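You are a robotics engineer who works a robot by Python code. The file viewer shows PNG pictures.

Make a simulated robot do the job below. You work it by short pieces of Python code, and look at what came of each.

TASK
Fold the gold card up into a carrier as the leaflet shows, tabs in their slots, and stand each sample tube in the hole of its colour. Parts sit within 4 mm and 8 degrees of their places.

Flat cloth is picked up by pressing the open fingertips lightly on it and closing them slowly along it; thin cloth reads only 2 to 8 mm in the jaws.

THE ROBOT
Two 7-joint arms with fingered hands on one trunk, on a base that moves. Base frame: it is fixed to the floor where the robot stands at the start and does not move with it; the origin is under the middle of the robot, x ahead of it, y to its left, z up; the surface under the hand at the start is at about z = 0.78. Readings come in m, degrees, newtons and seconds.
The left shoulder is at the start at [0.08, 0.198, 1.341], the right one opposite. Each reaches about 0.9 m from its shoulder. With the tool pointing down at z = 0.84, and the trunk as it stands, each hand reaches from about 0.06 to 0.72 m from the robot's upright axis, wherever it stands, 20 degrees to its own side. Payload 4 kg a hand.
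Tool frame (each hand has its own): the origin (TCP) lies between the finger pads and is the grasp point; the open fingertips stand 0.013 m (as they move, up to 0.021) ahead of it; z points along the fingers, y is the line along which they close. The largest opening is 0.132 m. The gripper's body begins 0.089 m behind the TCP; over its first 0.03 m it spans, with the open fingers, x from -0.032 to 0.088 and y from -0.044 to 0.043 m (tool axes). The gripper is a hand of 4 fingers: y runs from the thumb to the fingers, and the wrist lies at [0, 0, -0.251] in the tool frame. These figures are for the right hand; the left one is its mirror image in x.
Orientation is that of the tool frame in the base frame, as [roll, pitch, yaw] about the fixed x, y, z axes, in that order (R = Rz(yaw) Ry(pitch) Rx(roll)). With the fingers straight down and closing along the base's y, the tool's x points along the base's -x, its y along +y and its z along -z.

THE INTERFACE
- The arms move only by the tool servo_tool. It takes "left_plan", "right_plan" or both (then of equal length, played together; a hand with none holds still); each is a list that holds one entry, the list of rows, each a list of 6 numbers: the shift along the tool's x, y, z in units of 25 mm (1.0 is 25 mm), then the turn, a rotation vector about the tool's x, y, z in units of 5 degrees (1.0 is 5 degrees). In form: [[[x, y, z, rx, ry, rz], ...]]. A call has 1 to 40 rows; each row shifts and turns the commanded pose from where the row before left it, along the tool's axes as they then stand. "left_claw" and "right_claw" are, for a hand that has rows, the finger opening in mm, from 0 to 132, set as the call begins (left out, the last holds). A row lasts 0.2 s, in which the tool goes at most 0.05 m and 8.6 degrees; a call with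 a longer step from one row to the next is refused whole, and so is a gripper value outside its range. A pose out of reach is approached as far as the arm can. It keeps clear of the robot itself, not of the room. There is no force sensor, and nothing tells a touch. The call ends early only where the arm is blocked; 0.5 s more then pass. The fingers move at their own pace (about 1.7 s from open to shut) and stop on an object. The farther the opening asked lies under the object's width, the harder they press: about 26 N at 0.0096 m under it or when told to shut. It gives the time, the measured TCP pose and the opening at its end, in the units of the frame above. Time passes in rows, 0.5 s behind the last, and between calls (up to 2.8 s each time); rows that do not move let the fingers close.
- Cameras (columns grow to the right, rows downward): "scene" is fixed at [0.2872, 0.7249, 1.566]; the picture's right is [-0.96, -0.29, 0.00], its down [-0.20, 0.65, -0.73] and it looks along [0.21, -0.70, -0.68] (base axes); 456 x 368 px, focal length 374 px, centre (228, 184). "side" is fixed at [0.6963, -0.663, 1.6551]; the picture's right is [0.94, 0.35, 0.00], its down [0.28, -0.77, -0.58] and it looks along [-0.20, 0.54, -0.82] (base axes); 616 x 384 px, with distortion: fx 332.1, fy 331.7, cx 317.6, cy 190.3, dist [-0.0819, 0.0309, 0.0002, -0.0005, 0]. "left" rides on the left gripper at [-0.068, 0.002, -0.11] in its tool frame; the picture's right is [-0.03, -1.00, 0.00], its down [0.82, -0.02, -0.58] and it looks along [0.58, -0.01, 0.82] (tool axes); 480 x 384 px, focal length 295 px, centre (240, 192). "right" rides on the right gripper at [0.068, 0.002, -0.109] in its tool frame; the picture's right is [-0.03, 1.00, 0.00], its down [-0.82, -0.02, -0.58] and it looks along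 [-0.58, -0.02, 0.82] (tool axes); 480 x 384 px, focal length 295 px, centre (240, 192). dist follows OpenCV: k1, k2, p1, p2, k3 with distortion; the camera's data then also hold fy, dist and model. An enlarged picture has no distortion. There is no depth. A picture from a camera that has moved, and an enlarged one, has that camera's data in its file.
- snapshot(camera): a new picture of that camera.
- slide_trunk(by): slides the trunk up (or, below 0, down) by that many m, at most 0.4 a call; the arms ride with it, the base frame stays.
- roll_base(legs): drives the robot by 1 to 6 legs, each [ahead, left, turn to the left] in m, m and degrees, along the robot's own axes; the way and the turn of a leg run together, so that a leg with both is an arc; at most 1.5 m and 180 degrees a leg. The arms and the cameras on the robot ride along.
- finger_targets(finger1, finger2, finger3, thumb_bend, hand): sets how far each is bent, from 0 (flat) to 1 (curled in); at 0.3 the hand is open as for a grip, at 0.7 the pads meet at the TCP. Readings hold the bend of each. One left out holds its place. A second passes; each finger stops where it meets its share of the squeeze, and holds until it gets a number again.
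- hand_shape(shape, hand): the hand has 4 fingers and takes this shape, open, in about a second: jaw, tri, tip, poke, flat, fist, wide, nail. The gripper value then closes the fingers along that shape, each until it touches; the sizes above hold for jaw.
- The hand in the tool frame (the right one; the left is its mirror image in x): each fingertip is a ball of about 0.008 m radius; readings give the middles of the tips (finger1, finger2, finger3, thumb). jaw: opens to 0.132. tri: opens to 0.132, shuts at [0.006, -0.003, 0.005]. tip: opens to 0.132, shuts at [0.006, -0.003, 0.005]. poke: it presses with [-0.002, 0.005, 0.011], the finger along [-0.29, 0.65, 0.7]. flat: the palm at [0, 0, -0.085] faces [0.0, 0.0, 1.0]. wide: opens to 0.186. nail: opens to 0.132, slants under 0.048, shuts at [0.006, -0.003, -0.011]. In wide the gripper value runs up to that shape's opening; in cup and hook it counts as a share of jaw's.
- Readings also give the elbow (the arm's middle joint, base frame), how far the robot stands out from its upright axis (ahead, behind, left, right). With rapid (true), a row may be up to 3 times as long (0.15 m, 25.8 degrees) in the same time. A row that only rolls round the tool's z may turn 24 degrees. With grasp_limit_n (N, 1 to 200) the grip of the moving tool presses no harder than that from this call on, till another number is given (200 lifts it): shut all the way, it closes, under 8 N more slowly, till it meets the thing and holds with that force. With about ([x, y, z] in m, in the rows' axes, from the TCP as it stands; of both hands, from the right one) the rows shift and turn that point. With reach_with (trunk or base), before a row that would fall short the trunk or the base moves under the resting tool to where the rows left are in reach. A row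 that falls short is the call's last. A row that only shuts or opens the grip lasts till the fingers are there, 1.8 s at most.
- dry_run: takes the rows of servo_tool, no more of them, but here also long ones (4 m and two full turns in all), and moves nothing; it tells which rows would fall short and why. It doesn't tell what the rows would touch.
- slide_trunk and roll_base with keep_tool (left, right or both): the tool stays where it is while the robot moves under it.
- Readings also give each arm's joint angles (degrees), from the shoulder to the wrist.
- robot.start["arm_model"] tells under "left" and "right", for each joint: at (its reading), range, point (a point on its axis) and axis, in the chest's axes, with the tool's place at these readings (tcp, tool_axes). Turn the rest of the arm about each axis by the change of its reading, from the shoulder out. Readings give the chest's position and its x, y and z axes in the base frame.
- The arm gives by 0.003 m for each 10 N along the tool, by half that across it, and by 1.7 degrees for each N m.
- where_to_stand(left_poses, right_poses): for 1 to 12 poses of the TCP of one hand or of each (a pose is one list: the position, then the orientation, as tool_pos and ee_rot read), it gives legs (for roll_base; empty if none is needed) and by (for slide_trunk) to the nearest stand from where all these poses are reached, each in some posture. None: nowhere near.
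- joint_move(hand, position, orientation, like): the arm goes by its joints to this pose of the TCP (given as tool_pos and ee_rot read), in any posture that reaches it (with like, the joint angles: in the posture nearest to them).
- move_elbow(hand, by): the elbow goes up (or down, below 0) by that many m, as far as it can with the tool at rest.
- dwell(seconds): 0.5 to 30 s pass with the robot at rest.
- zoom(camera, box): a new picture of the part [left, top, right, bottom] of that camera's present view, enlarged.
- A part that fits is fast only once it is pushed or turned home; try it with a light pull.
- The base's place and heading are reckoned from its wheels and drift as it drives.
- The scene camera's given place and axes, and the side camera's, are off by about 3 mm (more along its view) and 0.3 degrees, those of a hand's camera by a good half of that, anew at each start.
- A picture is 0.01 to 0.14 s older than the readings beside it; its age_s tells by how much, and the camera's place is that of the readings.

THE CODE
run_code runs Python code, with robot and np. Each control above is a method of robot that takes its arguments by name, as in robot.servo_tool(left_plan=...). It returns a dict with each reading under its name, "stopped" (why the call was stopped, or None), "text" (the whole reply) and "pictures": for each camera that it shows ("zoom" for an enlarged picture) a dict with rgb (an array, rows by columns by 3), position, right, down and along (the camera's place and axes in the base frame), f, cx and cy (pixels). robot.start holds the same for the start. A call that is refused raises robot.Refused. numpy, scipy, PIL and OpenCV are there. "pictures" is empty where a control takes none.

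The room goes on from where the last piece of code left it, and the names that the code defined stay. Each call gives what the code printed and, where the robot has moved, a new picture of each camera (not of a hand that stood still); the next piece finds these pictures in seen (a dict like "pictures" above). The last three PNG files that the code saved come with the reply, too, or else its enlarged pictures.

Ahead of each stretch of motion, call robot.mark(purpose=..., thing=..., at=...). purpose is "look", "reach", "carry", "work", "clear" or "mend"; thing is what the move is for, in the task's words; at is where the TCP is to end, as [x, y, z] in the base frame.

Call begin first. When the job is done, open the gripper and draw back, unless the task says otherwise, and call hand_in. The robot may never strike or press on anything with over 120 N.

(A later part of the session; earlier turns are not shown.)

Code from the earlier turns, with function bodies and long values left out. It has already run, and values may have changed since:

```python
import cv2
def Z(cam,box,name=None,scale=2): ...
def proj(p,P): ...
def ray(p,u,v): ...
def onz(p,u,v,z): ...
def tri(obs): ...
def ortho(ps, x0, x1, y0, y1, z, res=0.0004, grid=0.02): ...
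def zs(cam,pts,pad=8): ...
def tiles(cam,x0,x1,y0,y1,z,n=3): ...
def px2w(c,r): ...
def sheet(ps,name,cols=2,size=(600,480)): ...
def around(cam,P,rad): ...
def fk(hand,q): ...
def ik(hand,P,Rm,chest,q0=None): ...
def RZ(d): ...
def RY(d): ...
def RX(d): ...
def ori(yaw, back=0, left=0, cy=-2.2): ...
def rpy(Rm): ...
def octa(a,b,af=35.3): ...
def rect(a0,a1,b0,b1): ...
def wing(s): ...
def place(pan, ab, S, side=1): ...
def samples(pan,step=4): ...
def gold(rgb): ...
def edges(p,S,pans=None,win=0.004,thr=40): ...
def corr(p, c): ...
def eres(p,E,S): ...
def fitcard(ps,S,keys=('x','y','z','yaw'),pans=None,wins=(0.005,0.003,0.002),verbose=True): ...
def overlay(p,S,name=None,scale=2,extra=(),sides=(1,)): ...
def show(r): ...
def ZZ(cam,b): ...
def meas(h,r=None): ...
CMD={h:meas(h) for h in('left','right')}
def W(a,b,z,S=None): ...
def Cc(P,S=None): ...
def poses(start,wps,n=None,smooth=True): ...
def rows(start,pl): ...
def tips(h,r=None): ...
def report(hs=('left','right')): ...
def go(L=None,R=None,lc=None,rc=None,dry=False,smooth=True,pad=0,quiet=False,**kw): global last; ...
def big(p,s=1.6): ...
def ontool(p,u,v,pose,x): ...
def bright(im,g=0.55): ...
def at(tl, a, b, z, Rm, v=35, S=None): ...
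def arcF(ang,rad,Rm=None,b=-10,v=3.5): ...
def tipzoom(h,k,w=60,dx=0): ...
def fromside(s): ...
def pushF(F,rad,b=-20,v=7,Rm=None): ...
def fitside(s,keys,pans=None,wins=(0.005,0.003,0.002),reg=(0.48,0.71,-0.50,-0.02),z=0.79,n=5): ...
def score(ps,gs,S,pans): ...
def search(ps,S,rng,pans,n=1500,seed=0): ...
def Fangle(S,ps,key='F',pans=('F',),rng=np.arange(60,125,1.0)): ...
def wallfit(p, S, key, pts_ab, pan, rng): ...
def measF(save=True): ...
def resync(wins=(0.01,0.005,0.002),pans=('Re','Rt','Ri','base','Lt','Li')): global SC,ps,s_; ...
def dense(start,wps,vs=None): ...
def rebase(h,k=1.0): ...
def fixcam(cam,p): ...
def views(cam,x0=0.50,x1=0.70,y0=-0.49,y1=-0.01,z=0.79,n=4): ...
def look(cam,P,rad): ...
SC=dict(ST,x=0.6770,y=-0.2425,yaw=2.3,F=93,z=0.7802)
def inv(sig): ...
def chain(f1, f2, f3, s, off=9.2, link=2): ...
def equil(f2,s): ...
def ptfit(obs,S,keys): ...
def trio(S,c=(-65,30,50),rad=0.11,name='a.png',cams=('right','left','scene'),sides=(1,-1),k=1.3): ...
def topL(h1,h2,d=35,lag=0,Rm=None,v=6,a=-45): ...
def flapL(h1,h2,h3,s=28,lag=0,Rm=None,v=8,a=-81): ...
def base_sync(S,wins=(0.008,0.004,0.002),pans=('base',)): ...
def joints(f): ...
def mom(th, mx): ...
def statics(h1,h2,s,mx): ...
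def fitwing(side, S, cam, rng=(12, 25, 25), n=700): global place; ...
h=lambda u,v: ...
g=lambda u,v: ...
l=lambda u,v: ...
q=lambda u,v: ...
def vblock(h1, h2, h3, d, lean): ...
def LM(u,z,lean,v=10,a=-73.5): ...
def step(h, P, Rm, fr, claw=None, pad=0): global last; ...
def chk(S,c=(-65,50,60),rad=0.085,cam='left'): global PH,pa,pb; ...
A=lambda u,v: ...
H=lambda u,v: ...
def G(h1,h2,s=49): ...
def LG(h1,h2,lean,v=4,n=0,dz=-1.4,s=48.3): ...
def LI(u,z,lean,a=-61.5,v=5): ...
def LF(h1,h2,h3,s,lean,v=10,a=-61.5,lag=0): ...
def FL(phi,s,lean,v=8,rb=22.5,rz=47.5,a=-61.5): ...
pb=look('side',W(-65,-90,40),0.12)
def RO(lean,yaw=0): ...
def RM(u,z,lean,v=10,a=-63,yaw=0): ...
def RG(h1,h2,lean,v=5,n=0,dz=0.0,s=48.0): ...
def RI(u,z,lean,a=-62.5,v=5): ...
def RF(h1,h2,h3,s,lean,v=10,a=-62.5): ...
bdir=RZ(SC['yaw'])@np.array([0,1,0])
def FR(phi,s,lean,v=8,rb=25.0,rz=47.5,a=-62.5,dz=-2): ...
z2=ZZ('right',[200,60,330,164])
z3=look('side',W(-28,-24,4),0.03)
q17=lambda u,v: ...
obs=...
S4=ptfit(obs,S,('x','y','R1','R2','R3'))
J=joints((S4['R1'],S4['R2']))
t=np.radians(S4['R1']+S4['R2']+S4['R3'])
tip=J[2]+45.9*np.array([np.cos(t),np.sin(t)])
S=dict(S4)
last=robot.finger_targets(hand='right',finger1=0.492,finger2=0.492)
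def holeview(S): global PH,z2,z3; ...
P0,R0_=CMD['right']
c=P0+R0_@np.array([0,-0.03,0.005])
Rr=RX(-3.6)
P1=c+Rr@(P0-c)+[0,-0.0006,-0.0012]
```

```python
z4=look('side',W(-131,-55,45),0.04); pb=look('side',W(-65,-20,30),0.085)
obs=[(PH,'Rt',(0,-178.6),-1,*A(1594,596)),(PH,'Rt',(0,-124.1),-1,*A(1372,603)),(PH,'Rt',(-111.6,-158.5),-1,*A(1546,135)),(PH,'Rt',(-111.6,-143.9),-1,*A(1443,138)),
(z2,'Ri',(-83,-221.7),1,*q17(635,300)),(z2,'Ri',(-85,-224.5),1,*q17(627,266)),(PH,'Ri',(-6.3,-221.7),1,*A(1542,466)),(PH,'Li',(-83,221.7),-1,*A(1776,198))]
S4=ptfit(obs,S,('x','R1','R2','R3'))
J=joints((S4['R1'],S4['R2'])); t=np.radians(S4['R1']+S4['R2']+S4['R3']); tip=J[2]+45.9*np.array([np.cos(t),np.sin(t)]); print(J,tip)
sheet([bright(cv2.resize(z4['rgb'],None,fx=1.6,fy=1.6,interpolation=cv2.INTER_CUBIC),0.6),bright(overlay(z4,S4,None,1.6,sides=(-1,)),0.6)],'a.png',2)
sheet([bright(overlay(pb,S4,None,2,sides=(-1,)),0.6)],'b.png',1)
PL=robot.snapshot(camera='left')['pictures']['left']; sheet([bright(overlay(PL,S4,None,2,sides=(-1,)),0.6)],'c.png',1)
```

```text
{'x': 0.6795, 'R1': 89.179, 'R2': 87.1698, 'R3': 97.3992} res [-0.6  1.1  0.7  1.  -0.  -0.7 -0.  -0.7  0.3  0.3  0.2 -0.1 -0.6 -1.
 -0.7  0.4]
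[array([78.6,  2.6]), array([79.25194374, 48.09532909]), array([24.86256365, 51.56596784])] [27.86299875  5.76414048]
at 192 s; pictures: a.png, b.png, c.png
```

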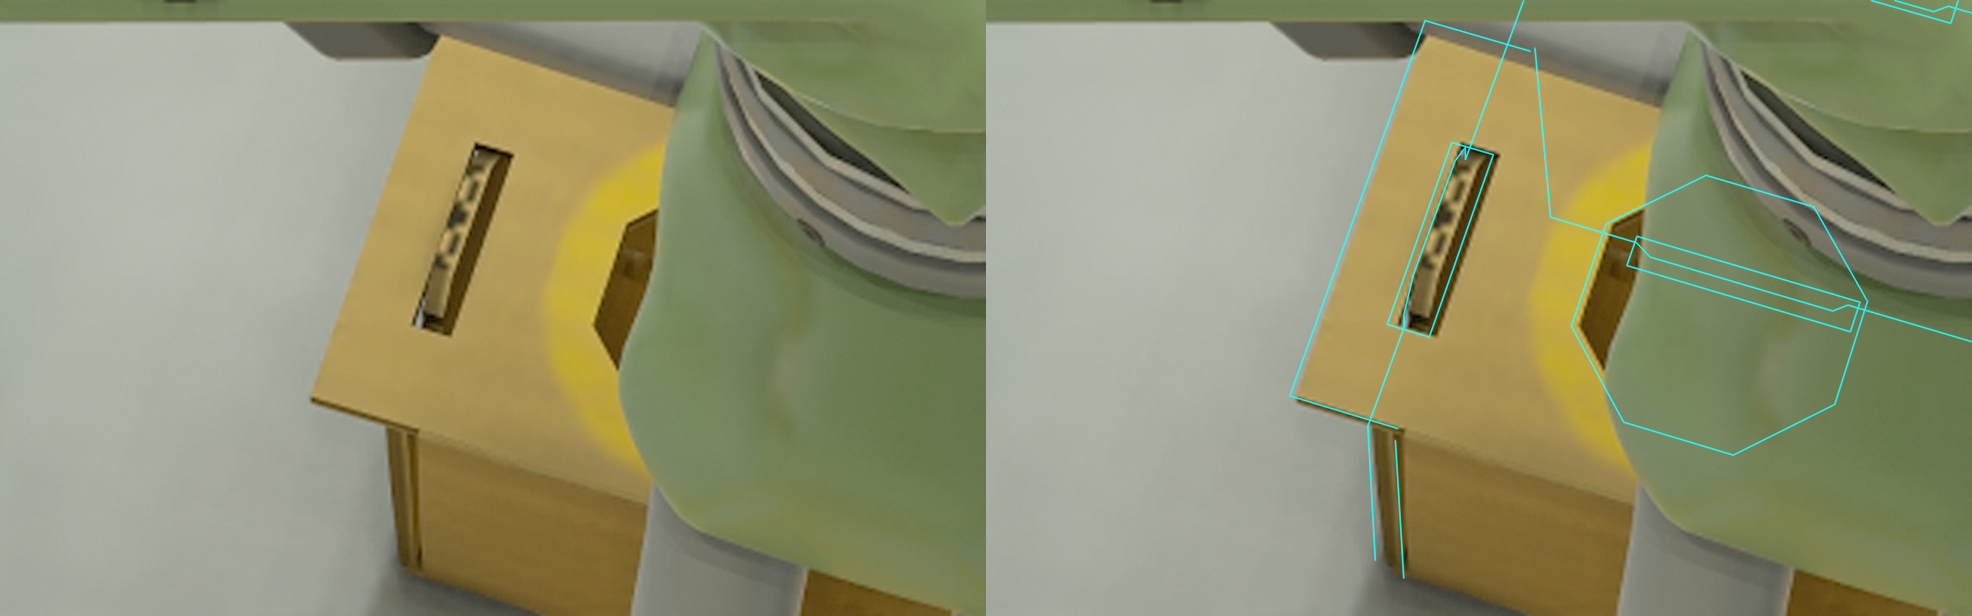

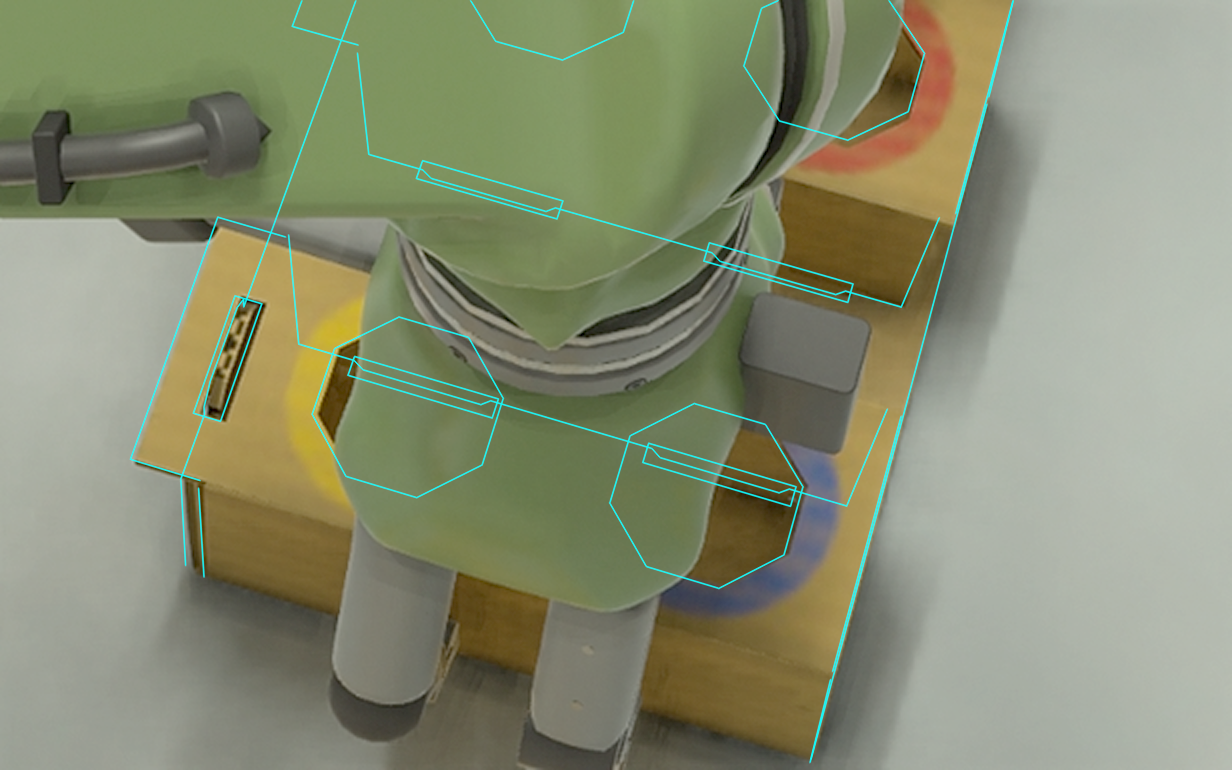

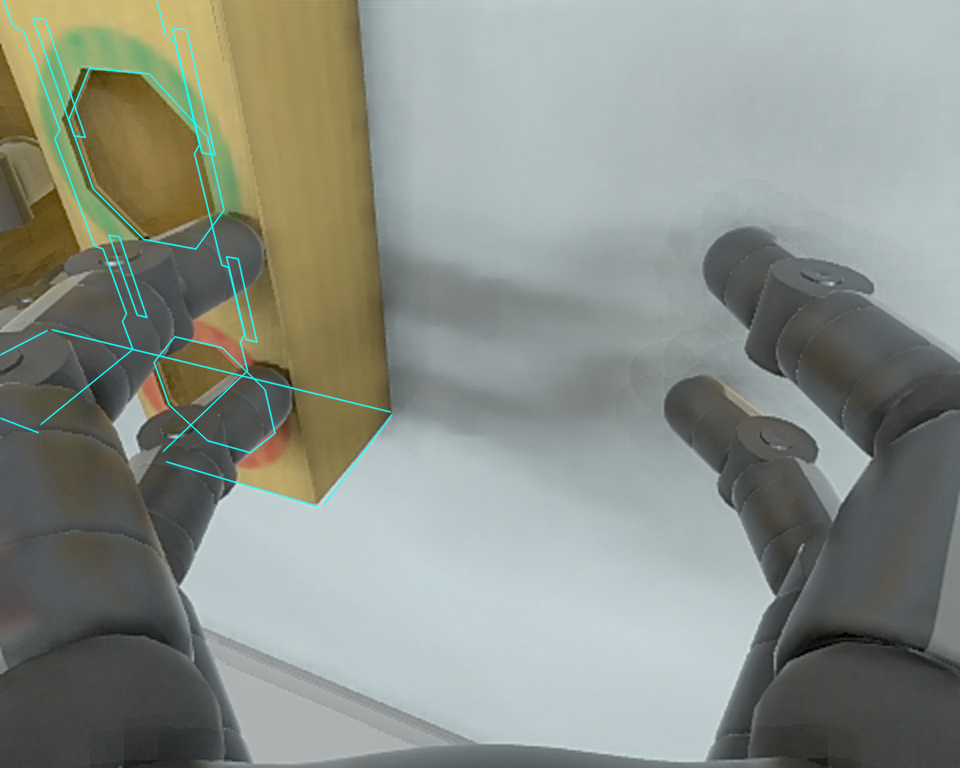

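```python
P0,R0_=CMD['right']
step('right',P0+bdir*0.003+[0,0,-0.0015],R0_,[0.25,0.5,0.75,1.0]); print(last['right_bend']); report(['left'])
S.update(x=S4['x'],R1=91,R2=89,R3=91); holeview(S)
z4=look('side',W(-131,-55,45),0.04)
sheet([bright(cv2.resize(z4['rgb'],None,fx=1.6,fy=1.6,interpolation=cv2.INTER_CUBIC),0.6),bright(overlay(z4,S,None,1.6,sides=(-1,)),0.6)],'c.png',2)
```

```text
None 192.7
right pos [ 0.6203 -0.3004  0.8072] err mm [ 1.  -1.   3.8] rot err [ 0.1 -0.2 -0.3] w 0.0532 q [-16.0, 18.0, 22.0, 60.0, 142.0, 123.0, 61.0]
    tips(card mm) [[-79.2, -17.7, 28.0], [-42.7, -16.6, 28.3], [-44.4, -86.0, 22.7], [-80.3, -85.6, 23.4]]
[0.51, 0.49, 0.58, 0.56]
left pos [ 0.6109 -0.1193  0.8223] err mm [-0.  -1.6  3.3] rot err [ 0.2 -0.1  0. ] w 0.0894 q [2.0, 14.0, 17.0, 74.0, 152.0, 131.0, 47.0]
    tips(card mm) [[-81.2, 71.9, 57.2], [-45.2, 71.8, 57.0], [-45.0, 172.3, 22.9], [-81.7, 172.1, 22.3]]
at 193 s; pictures: scene, side, a.png, b.png, c.png
```

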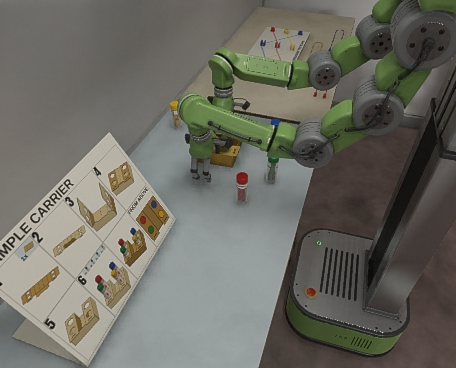

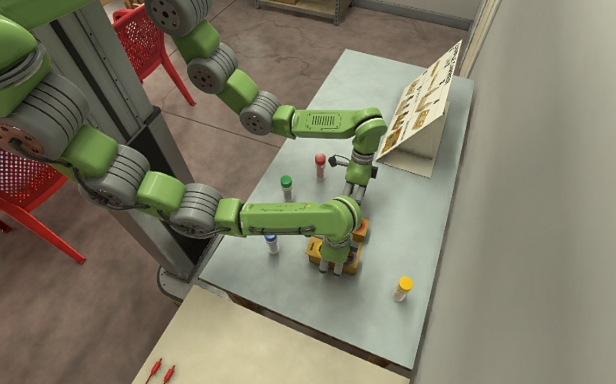

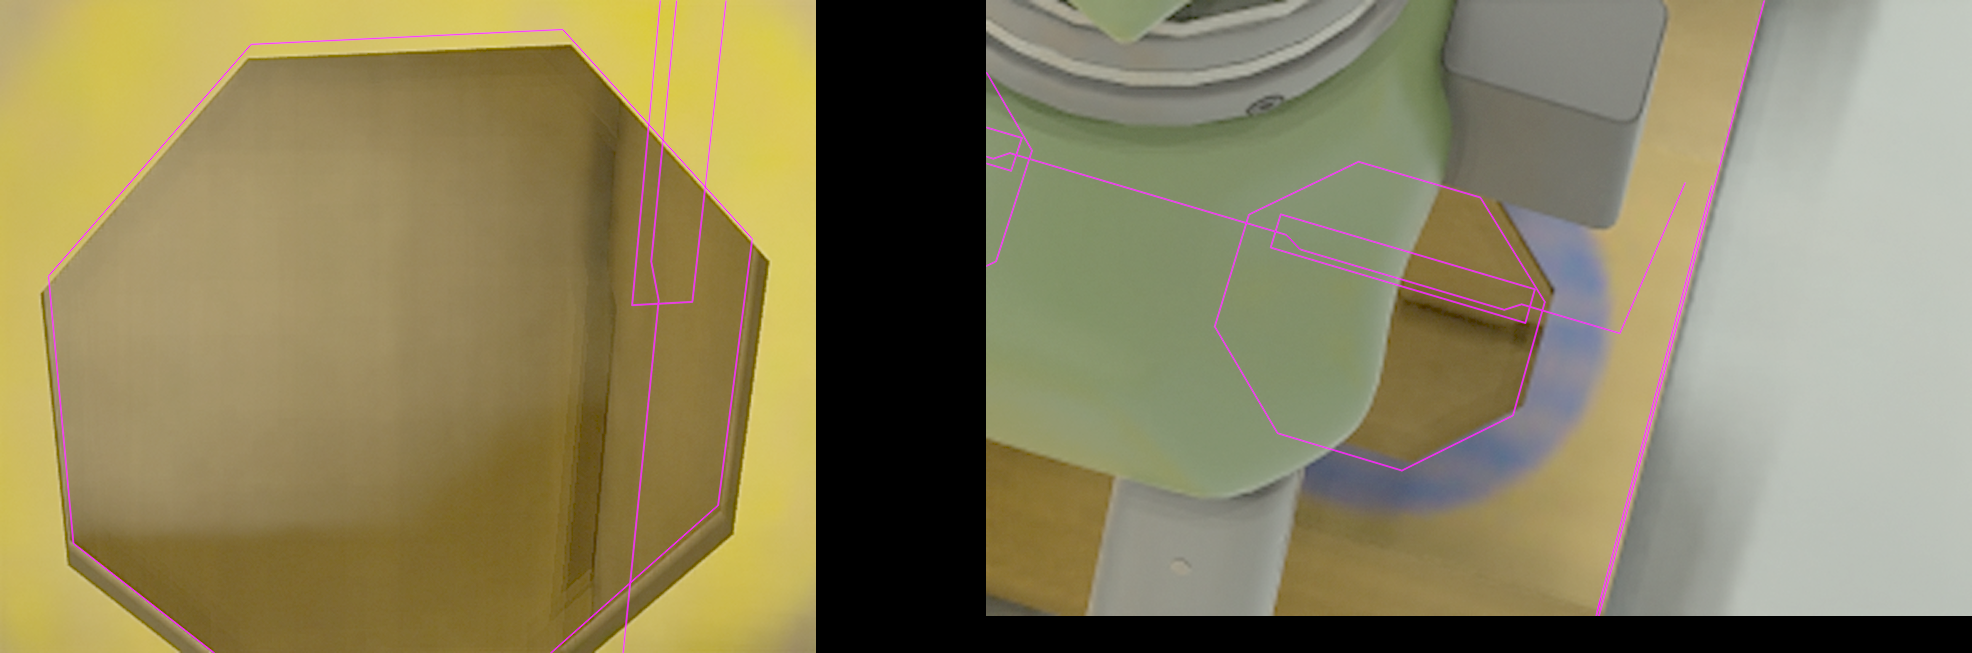

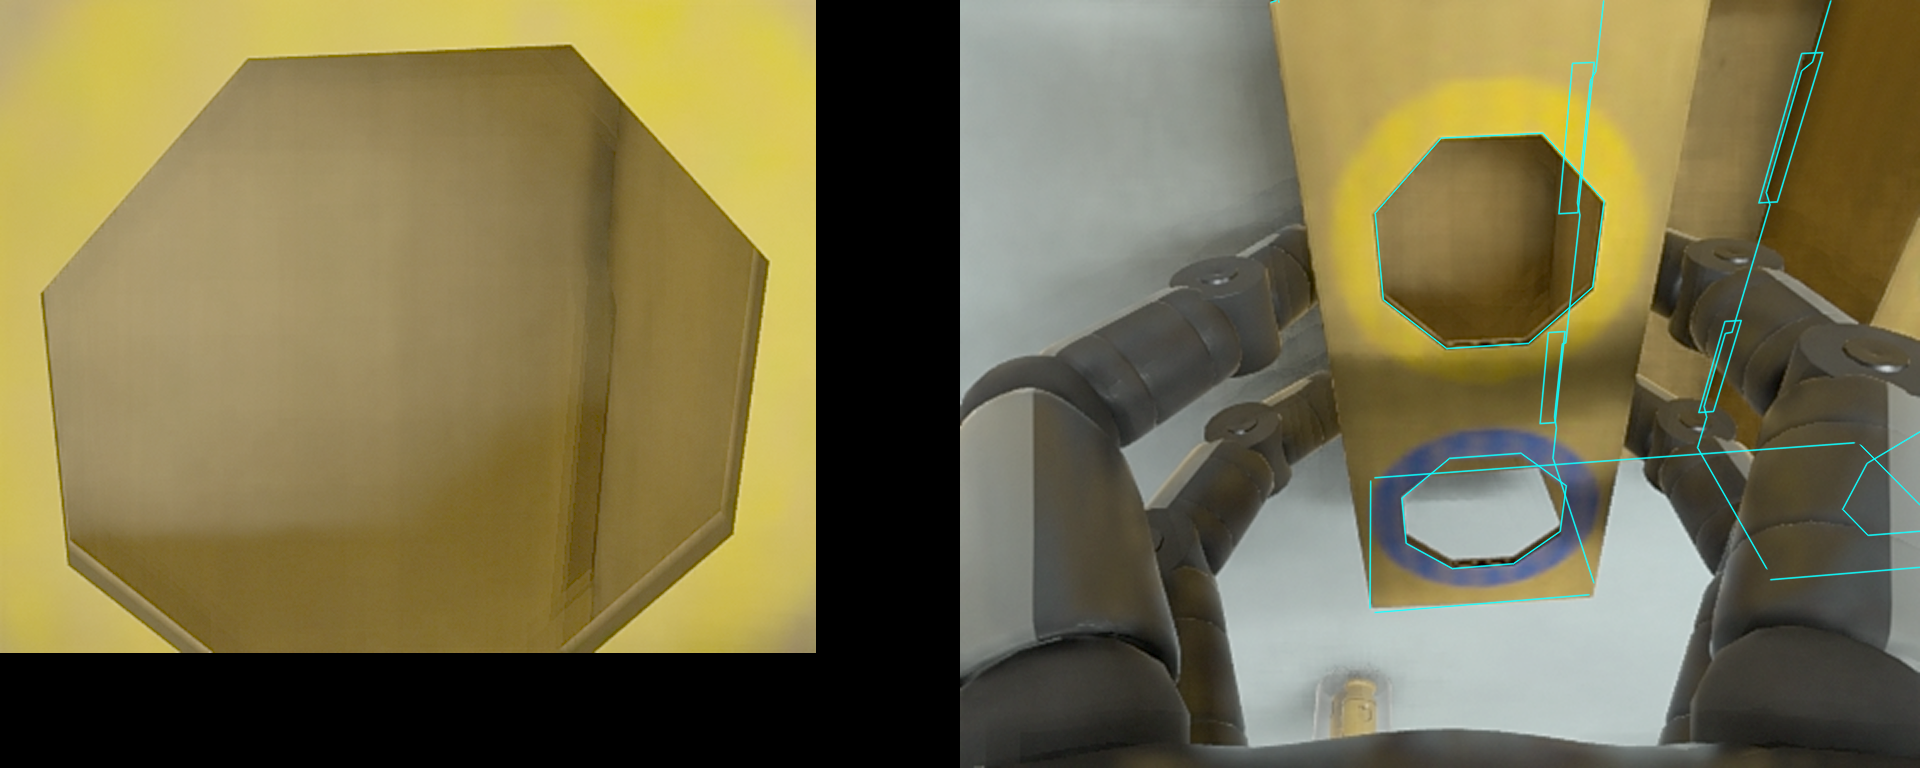

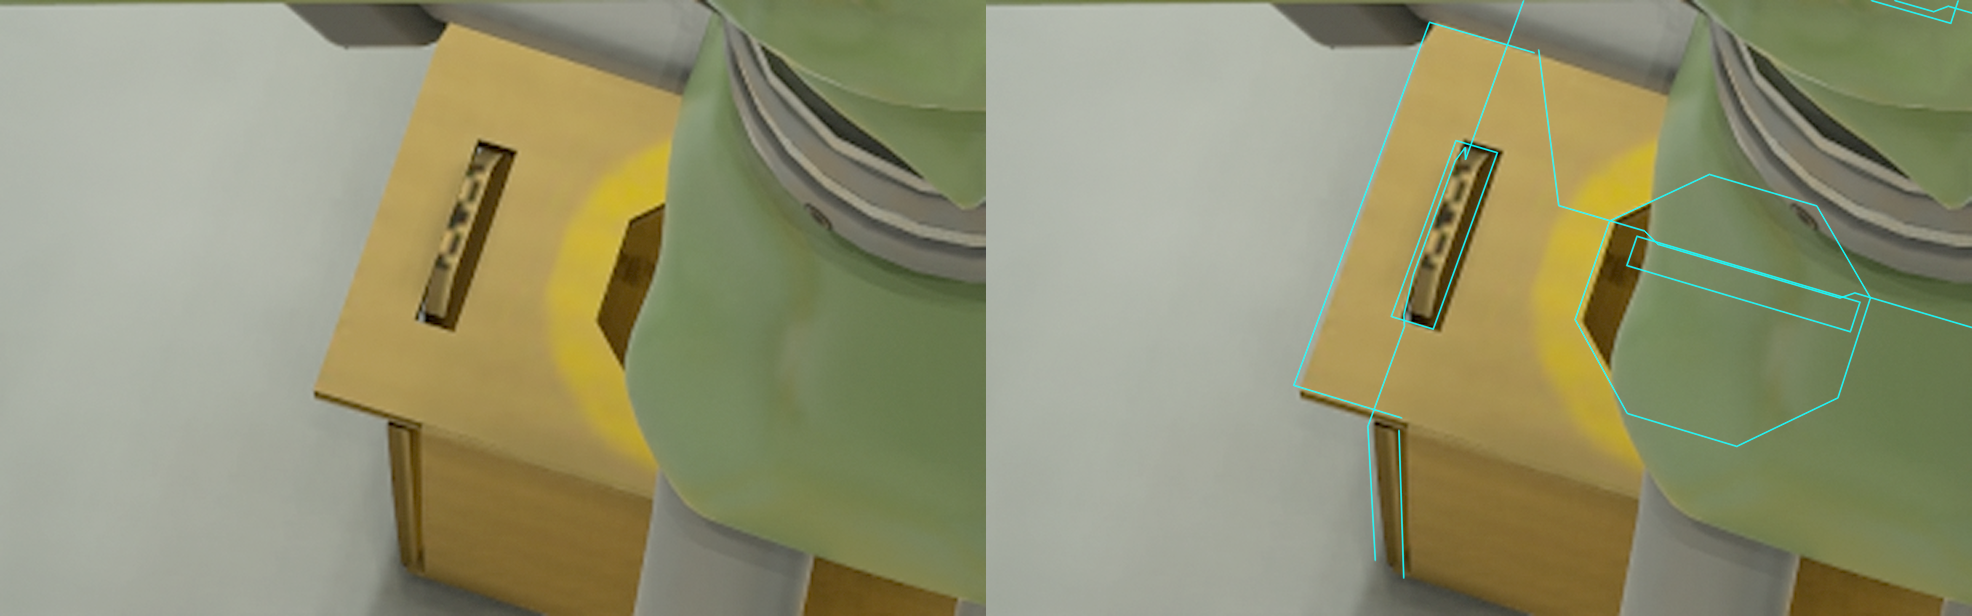

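```python
last=robot.finger_targets(hand='right',finger1=0.48,finger2=0.48); report(['right']); print(last['right_bend'])
holeview(S)
z4=look('side',W(-131,-55,45),0.04)
sheet([bright(cv2.resize(z4['rgb'],None,fx=1.6,fy=1.6,interpolation=cv2.INTER_CUBIC),0.6),bright(overlay(z4,S,None,1.6,sides=(-1,)),0.6)],'c.png',2)
```

```text
right pos [ 0.6199 -0.2991  0.8054] err mm [0.6 0.3 2. ] rot err [ 0.1 -0.  -0.1] w 0.0584 q [-16.0, 18.0, 22.0, 60.0, 142.0, 123.0, 61.0]
    tips(card mm) [[-79.8, -11.0, 25.5], [-44.1, -12.6, 26.0], [-43.9, -84.6, 20.9], [-79.9, -85.2, 22.3]]
[0.48, 0.48, 0.58, 0.55]
at 194 s; pictures: scene, right, side, a.png, b.png, c.png
```

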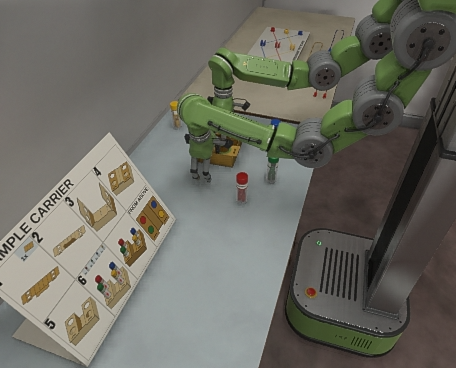

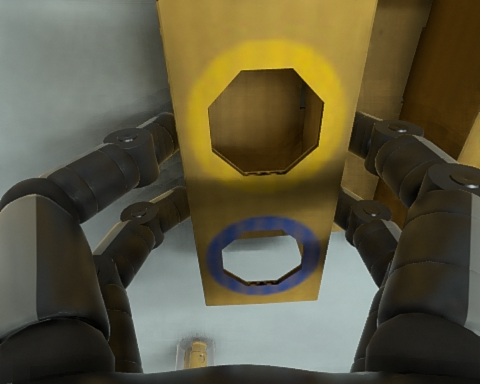

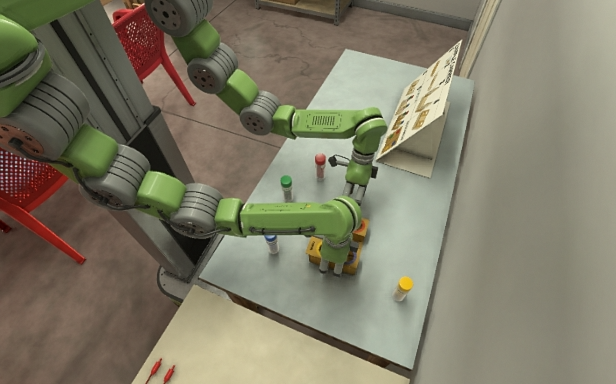

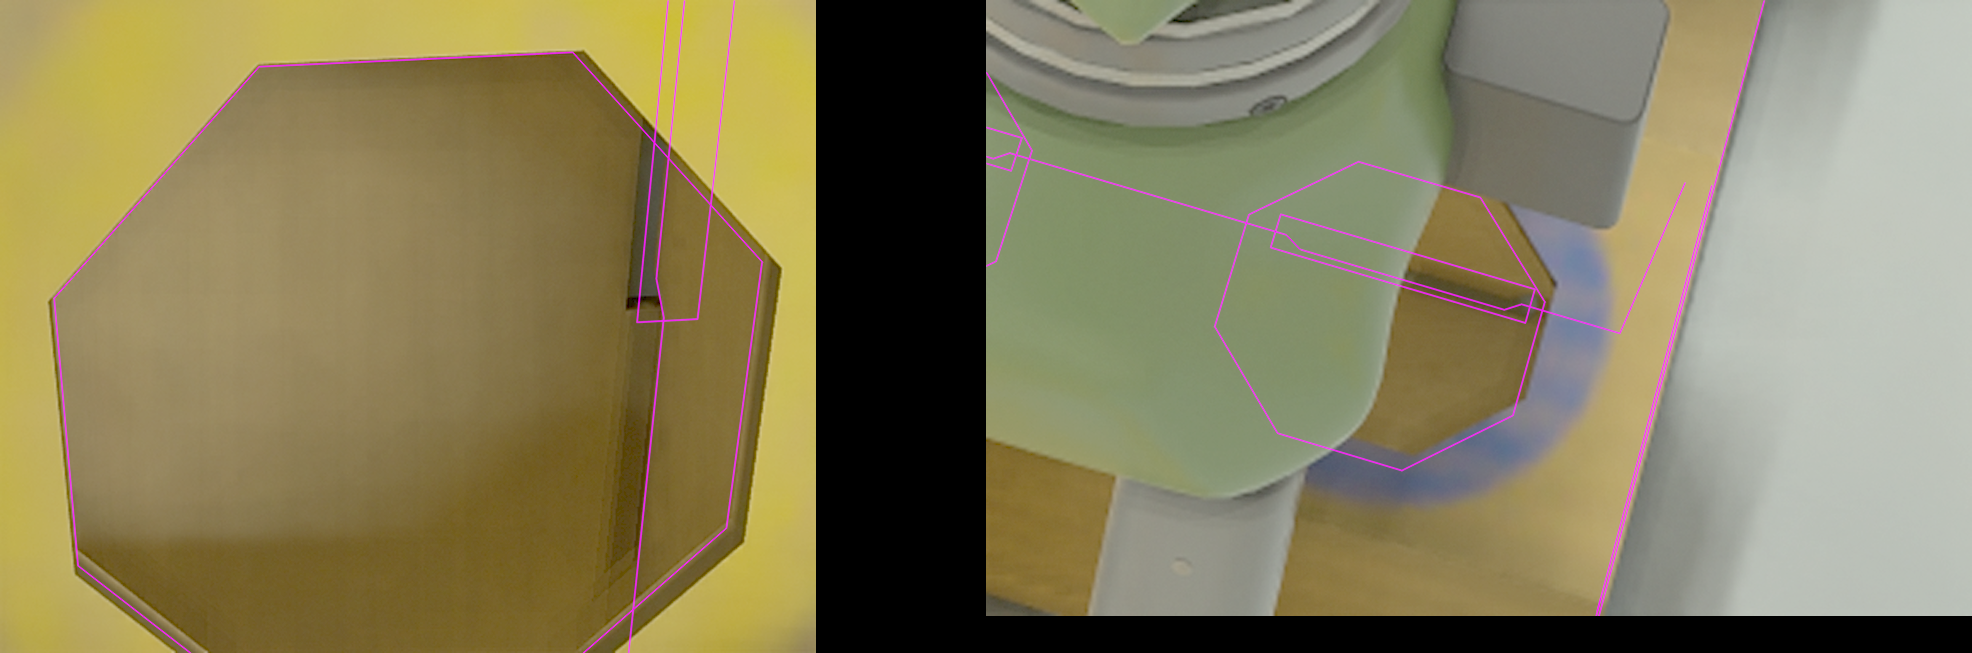

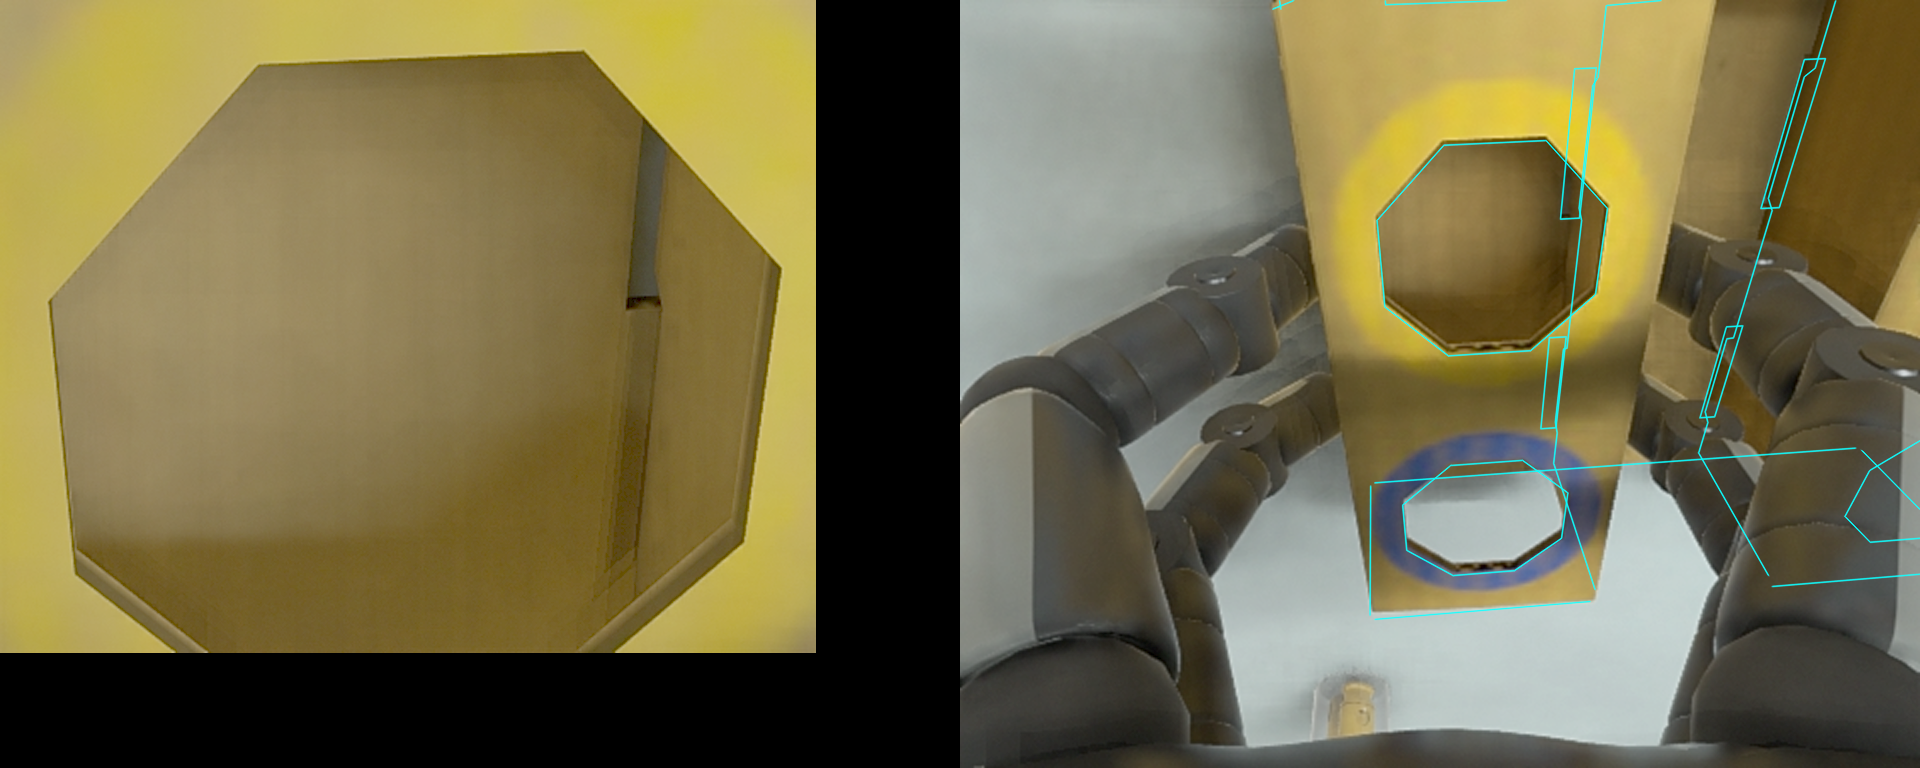

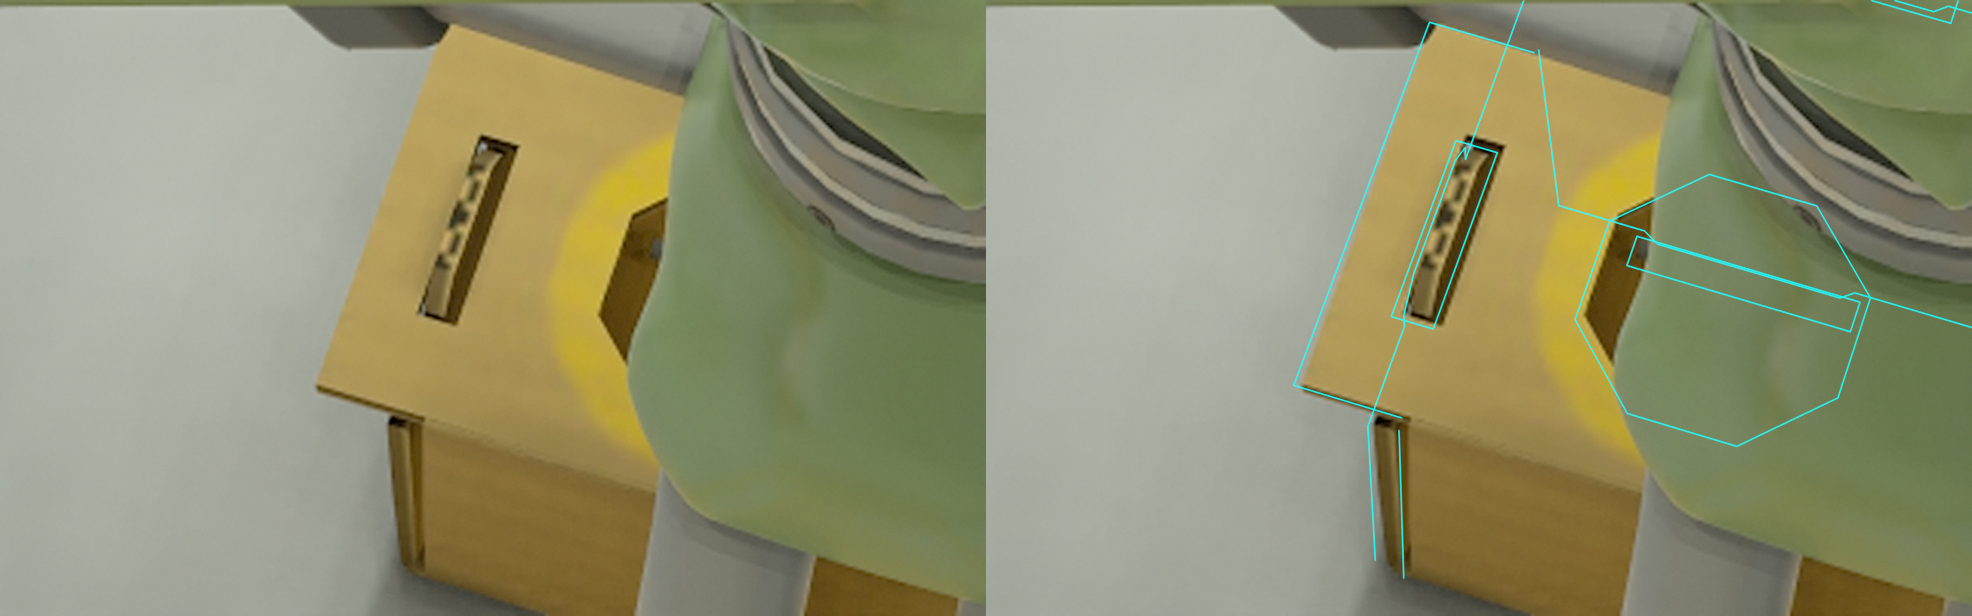

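```python
obs=[(PH,'Rt',(0,-178.6),-1,*A(1596,599)),(PH,'Rt',(0,-124.1),-1,*A(1372,610)),(z2,'Rt',(-111.6,-158.5),-1,*q17(584,50)),(z2,'Rt',(-111.6,-143.9),-1,*q17(258,65)),(z2,'Rt',(-101.3,-168.8),-1,*q17(781,268)),(z2,'Rt',(-101.3,-133.5),-1,*q17(48,301)),
(z2,'Ri',(-83,-221.7),1,*q17(661,306)),(z2,'Ri',(-85,-224.5),1,*q17(656,276)),(z2,'base',(-82.3,-26.9),1,*q17(626,310))]
S4=ptfit(obs,S,('x','y','R1','R2','R3'))
J=joints((S4['R1'],S4['R2'])); t=np.radians(S4['R1']+S4['R2']+S4['R3']); tip=J[2]+45.9*np.array([np.cos(t),np.sin(t)]); print(J,tip,Cc(tips('right'),S4))
z5=ZZ('right',[280,75,330,115]); z6=ZZ('right',[370,20,450,120])
sheet([bright(cv2.resize(p['rgb'],None,fx=2,fy=2,interpolation=cv2.INTER_CUBIC),0.4) for p in (z5,z6)],'a.png',2)
z7=look('scene',W(-110,-24,25),0.05); sheet([bright(cv2.resize(z7['rgb'],None,fx=2,fy=2,interpolation=cv2.INTER_CUBIC),0.5)],'b.png',1)
```

```text
{'x': 0.6785, 'y': -0.2409, 'R1': 92.2891, 'R2': 86.9403, 'R3': 92.3473} res [-1.1  0.6  0.6  1.7  0.2 -0.3  0.3 -0.3  0.1 -0.3  0.1 -0.3  0.1  0.1
 -0.1 -0.5 -0.1 -0. ]
[array([78.6,  2.6]), array([76.78262297, 48.06369036]), array([22.28755128, 48.7966036 ])] [23.55054845  2.91398338] [[-79.2 -10.   25.5]
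 [-43.5 -11.5  26. ]
 [-43.3 -83.6  20.9]
 [-79.3 -84.2  22.3]]
at 194 s; pictures: a.png, b.png
```

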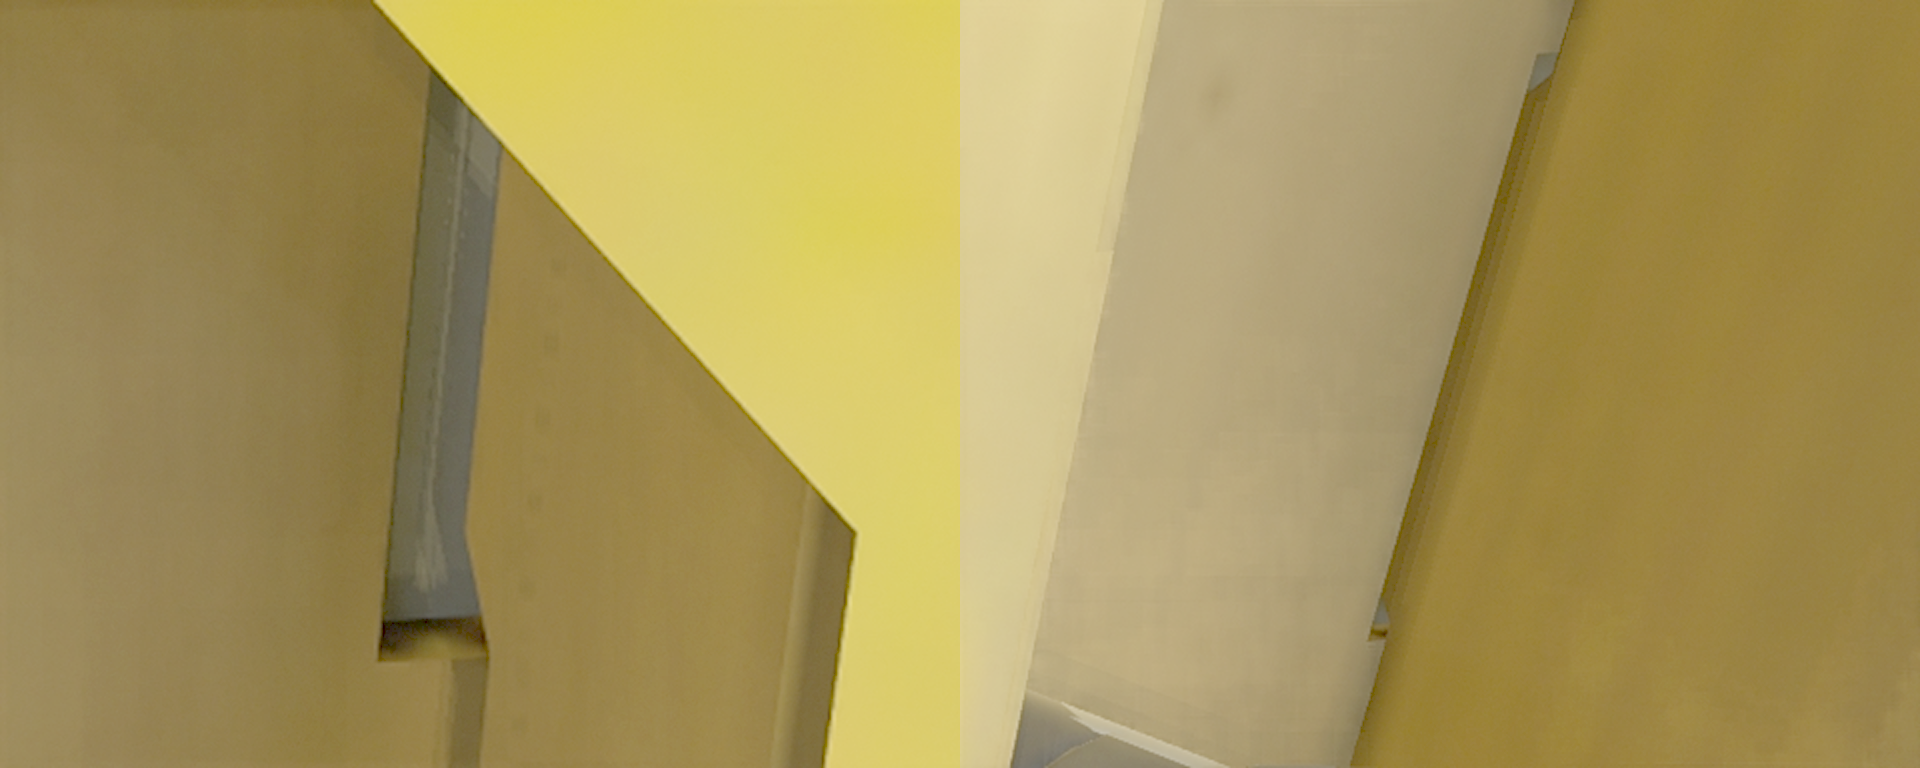

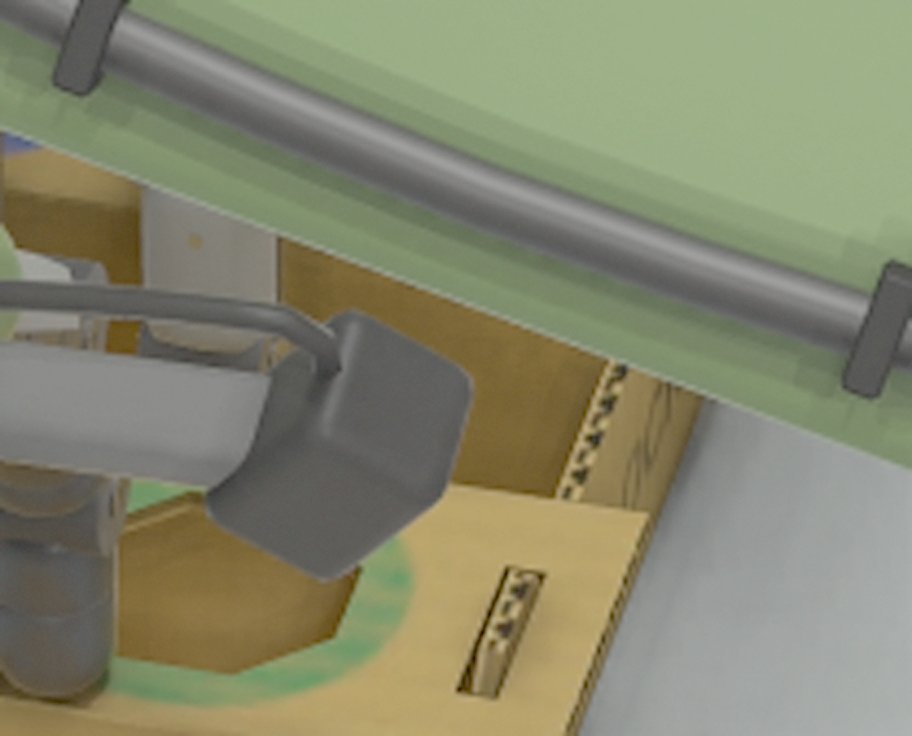

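```python
SC.update(x=0.679,y=-0.2403)
P0,R0_=CMD['right']
wr=[(P0+[0,-0.001,0.001],R0_,1,3),RI(6,60,9,v=16),RI(20,67,13,v=10),RI(29.5,63,14,v=7),RI(29.5,53,14,v=3)]
robot.mark(purpose='work',thing='right inner wall of the gold card',at=wr[-1][0].tolist())
go(R=wr,rc=90,pad=1); report(['left'])
S.update(SC); S.update(R1=90.5,R2=90,R3=90,L1=90,L2=90,L3=90); chk(S,c=(-65,-20,30),rad=0.10,cam='right')
```

```text
rows 14 t 196.7
right pos [ 0.6211 -0.3243  0.8257] err mm [1.  0.7 3.2] rot err [ 0.4 -0.2  0. ] w 0.0914 q [-8.0, 15.0, 24.0, 64.0, 150.0, 126.0, 54.0]
    tips(card mm) [[-79.3, -27.2, 56.8], [-43.3, -26.7, 56.8], [-42.7, -131.3, 30.3], [-79.2, -131.4, 29.6]]
left pos [ 0.6109 -0.1189  0.8223] err mm [-0.  -1.2  3.3] rot err [ 0.2 -0.1  0. ] w 0.0891 q [2.0, 14.0, 17.0, 74.0, 152.0, 131.0, 47.0]
    tips(card mm) [[-81.1, 72.7, 57.2], [-45.1, 72.6, 57.0], [-44.9, 173.1, 22.9], [-81.6, 172.9, 22.3]]
at 197 s; pictures: scene, right, side, a.png, b.png
```

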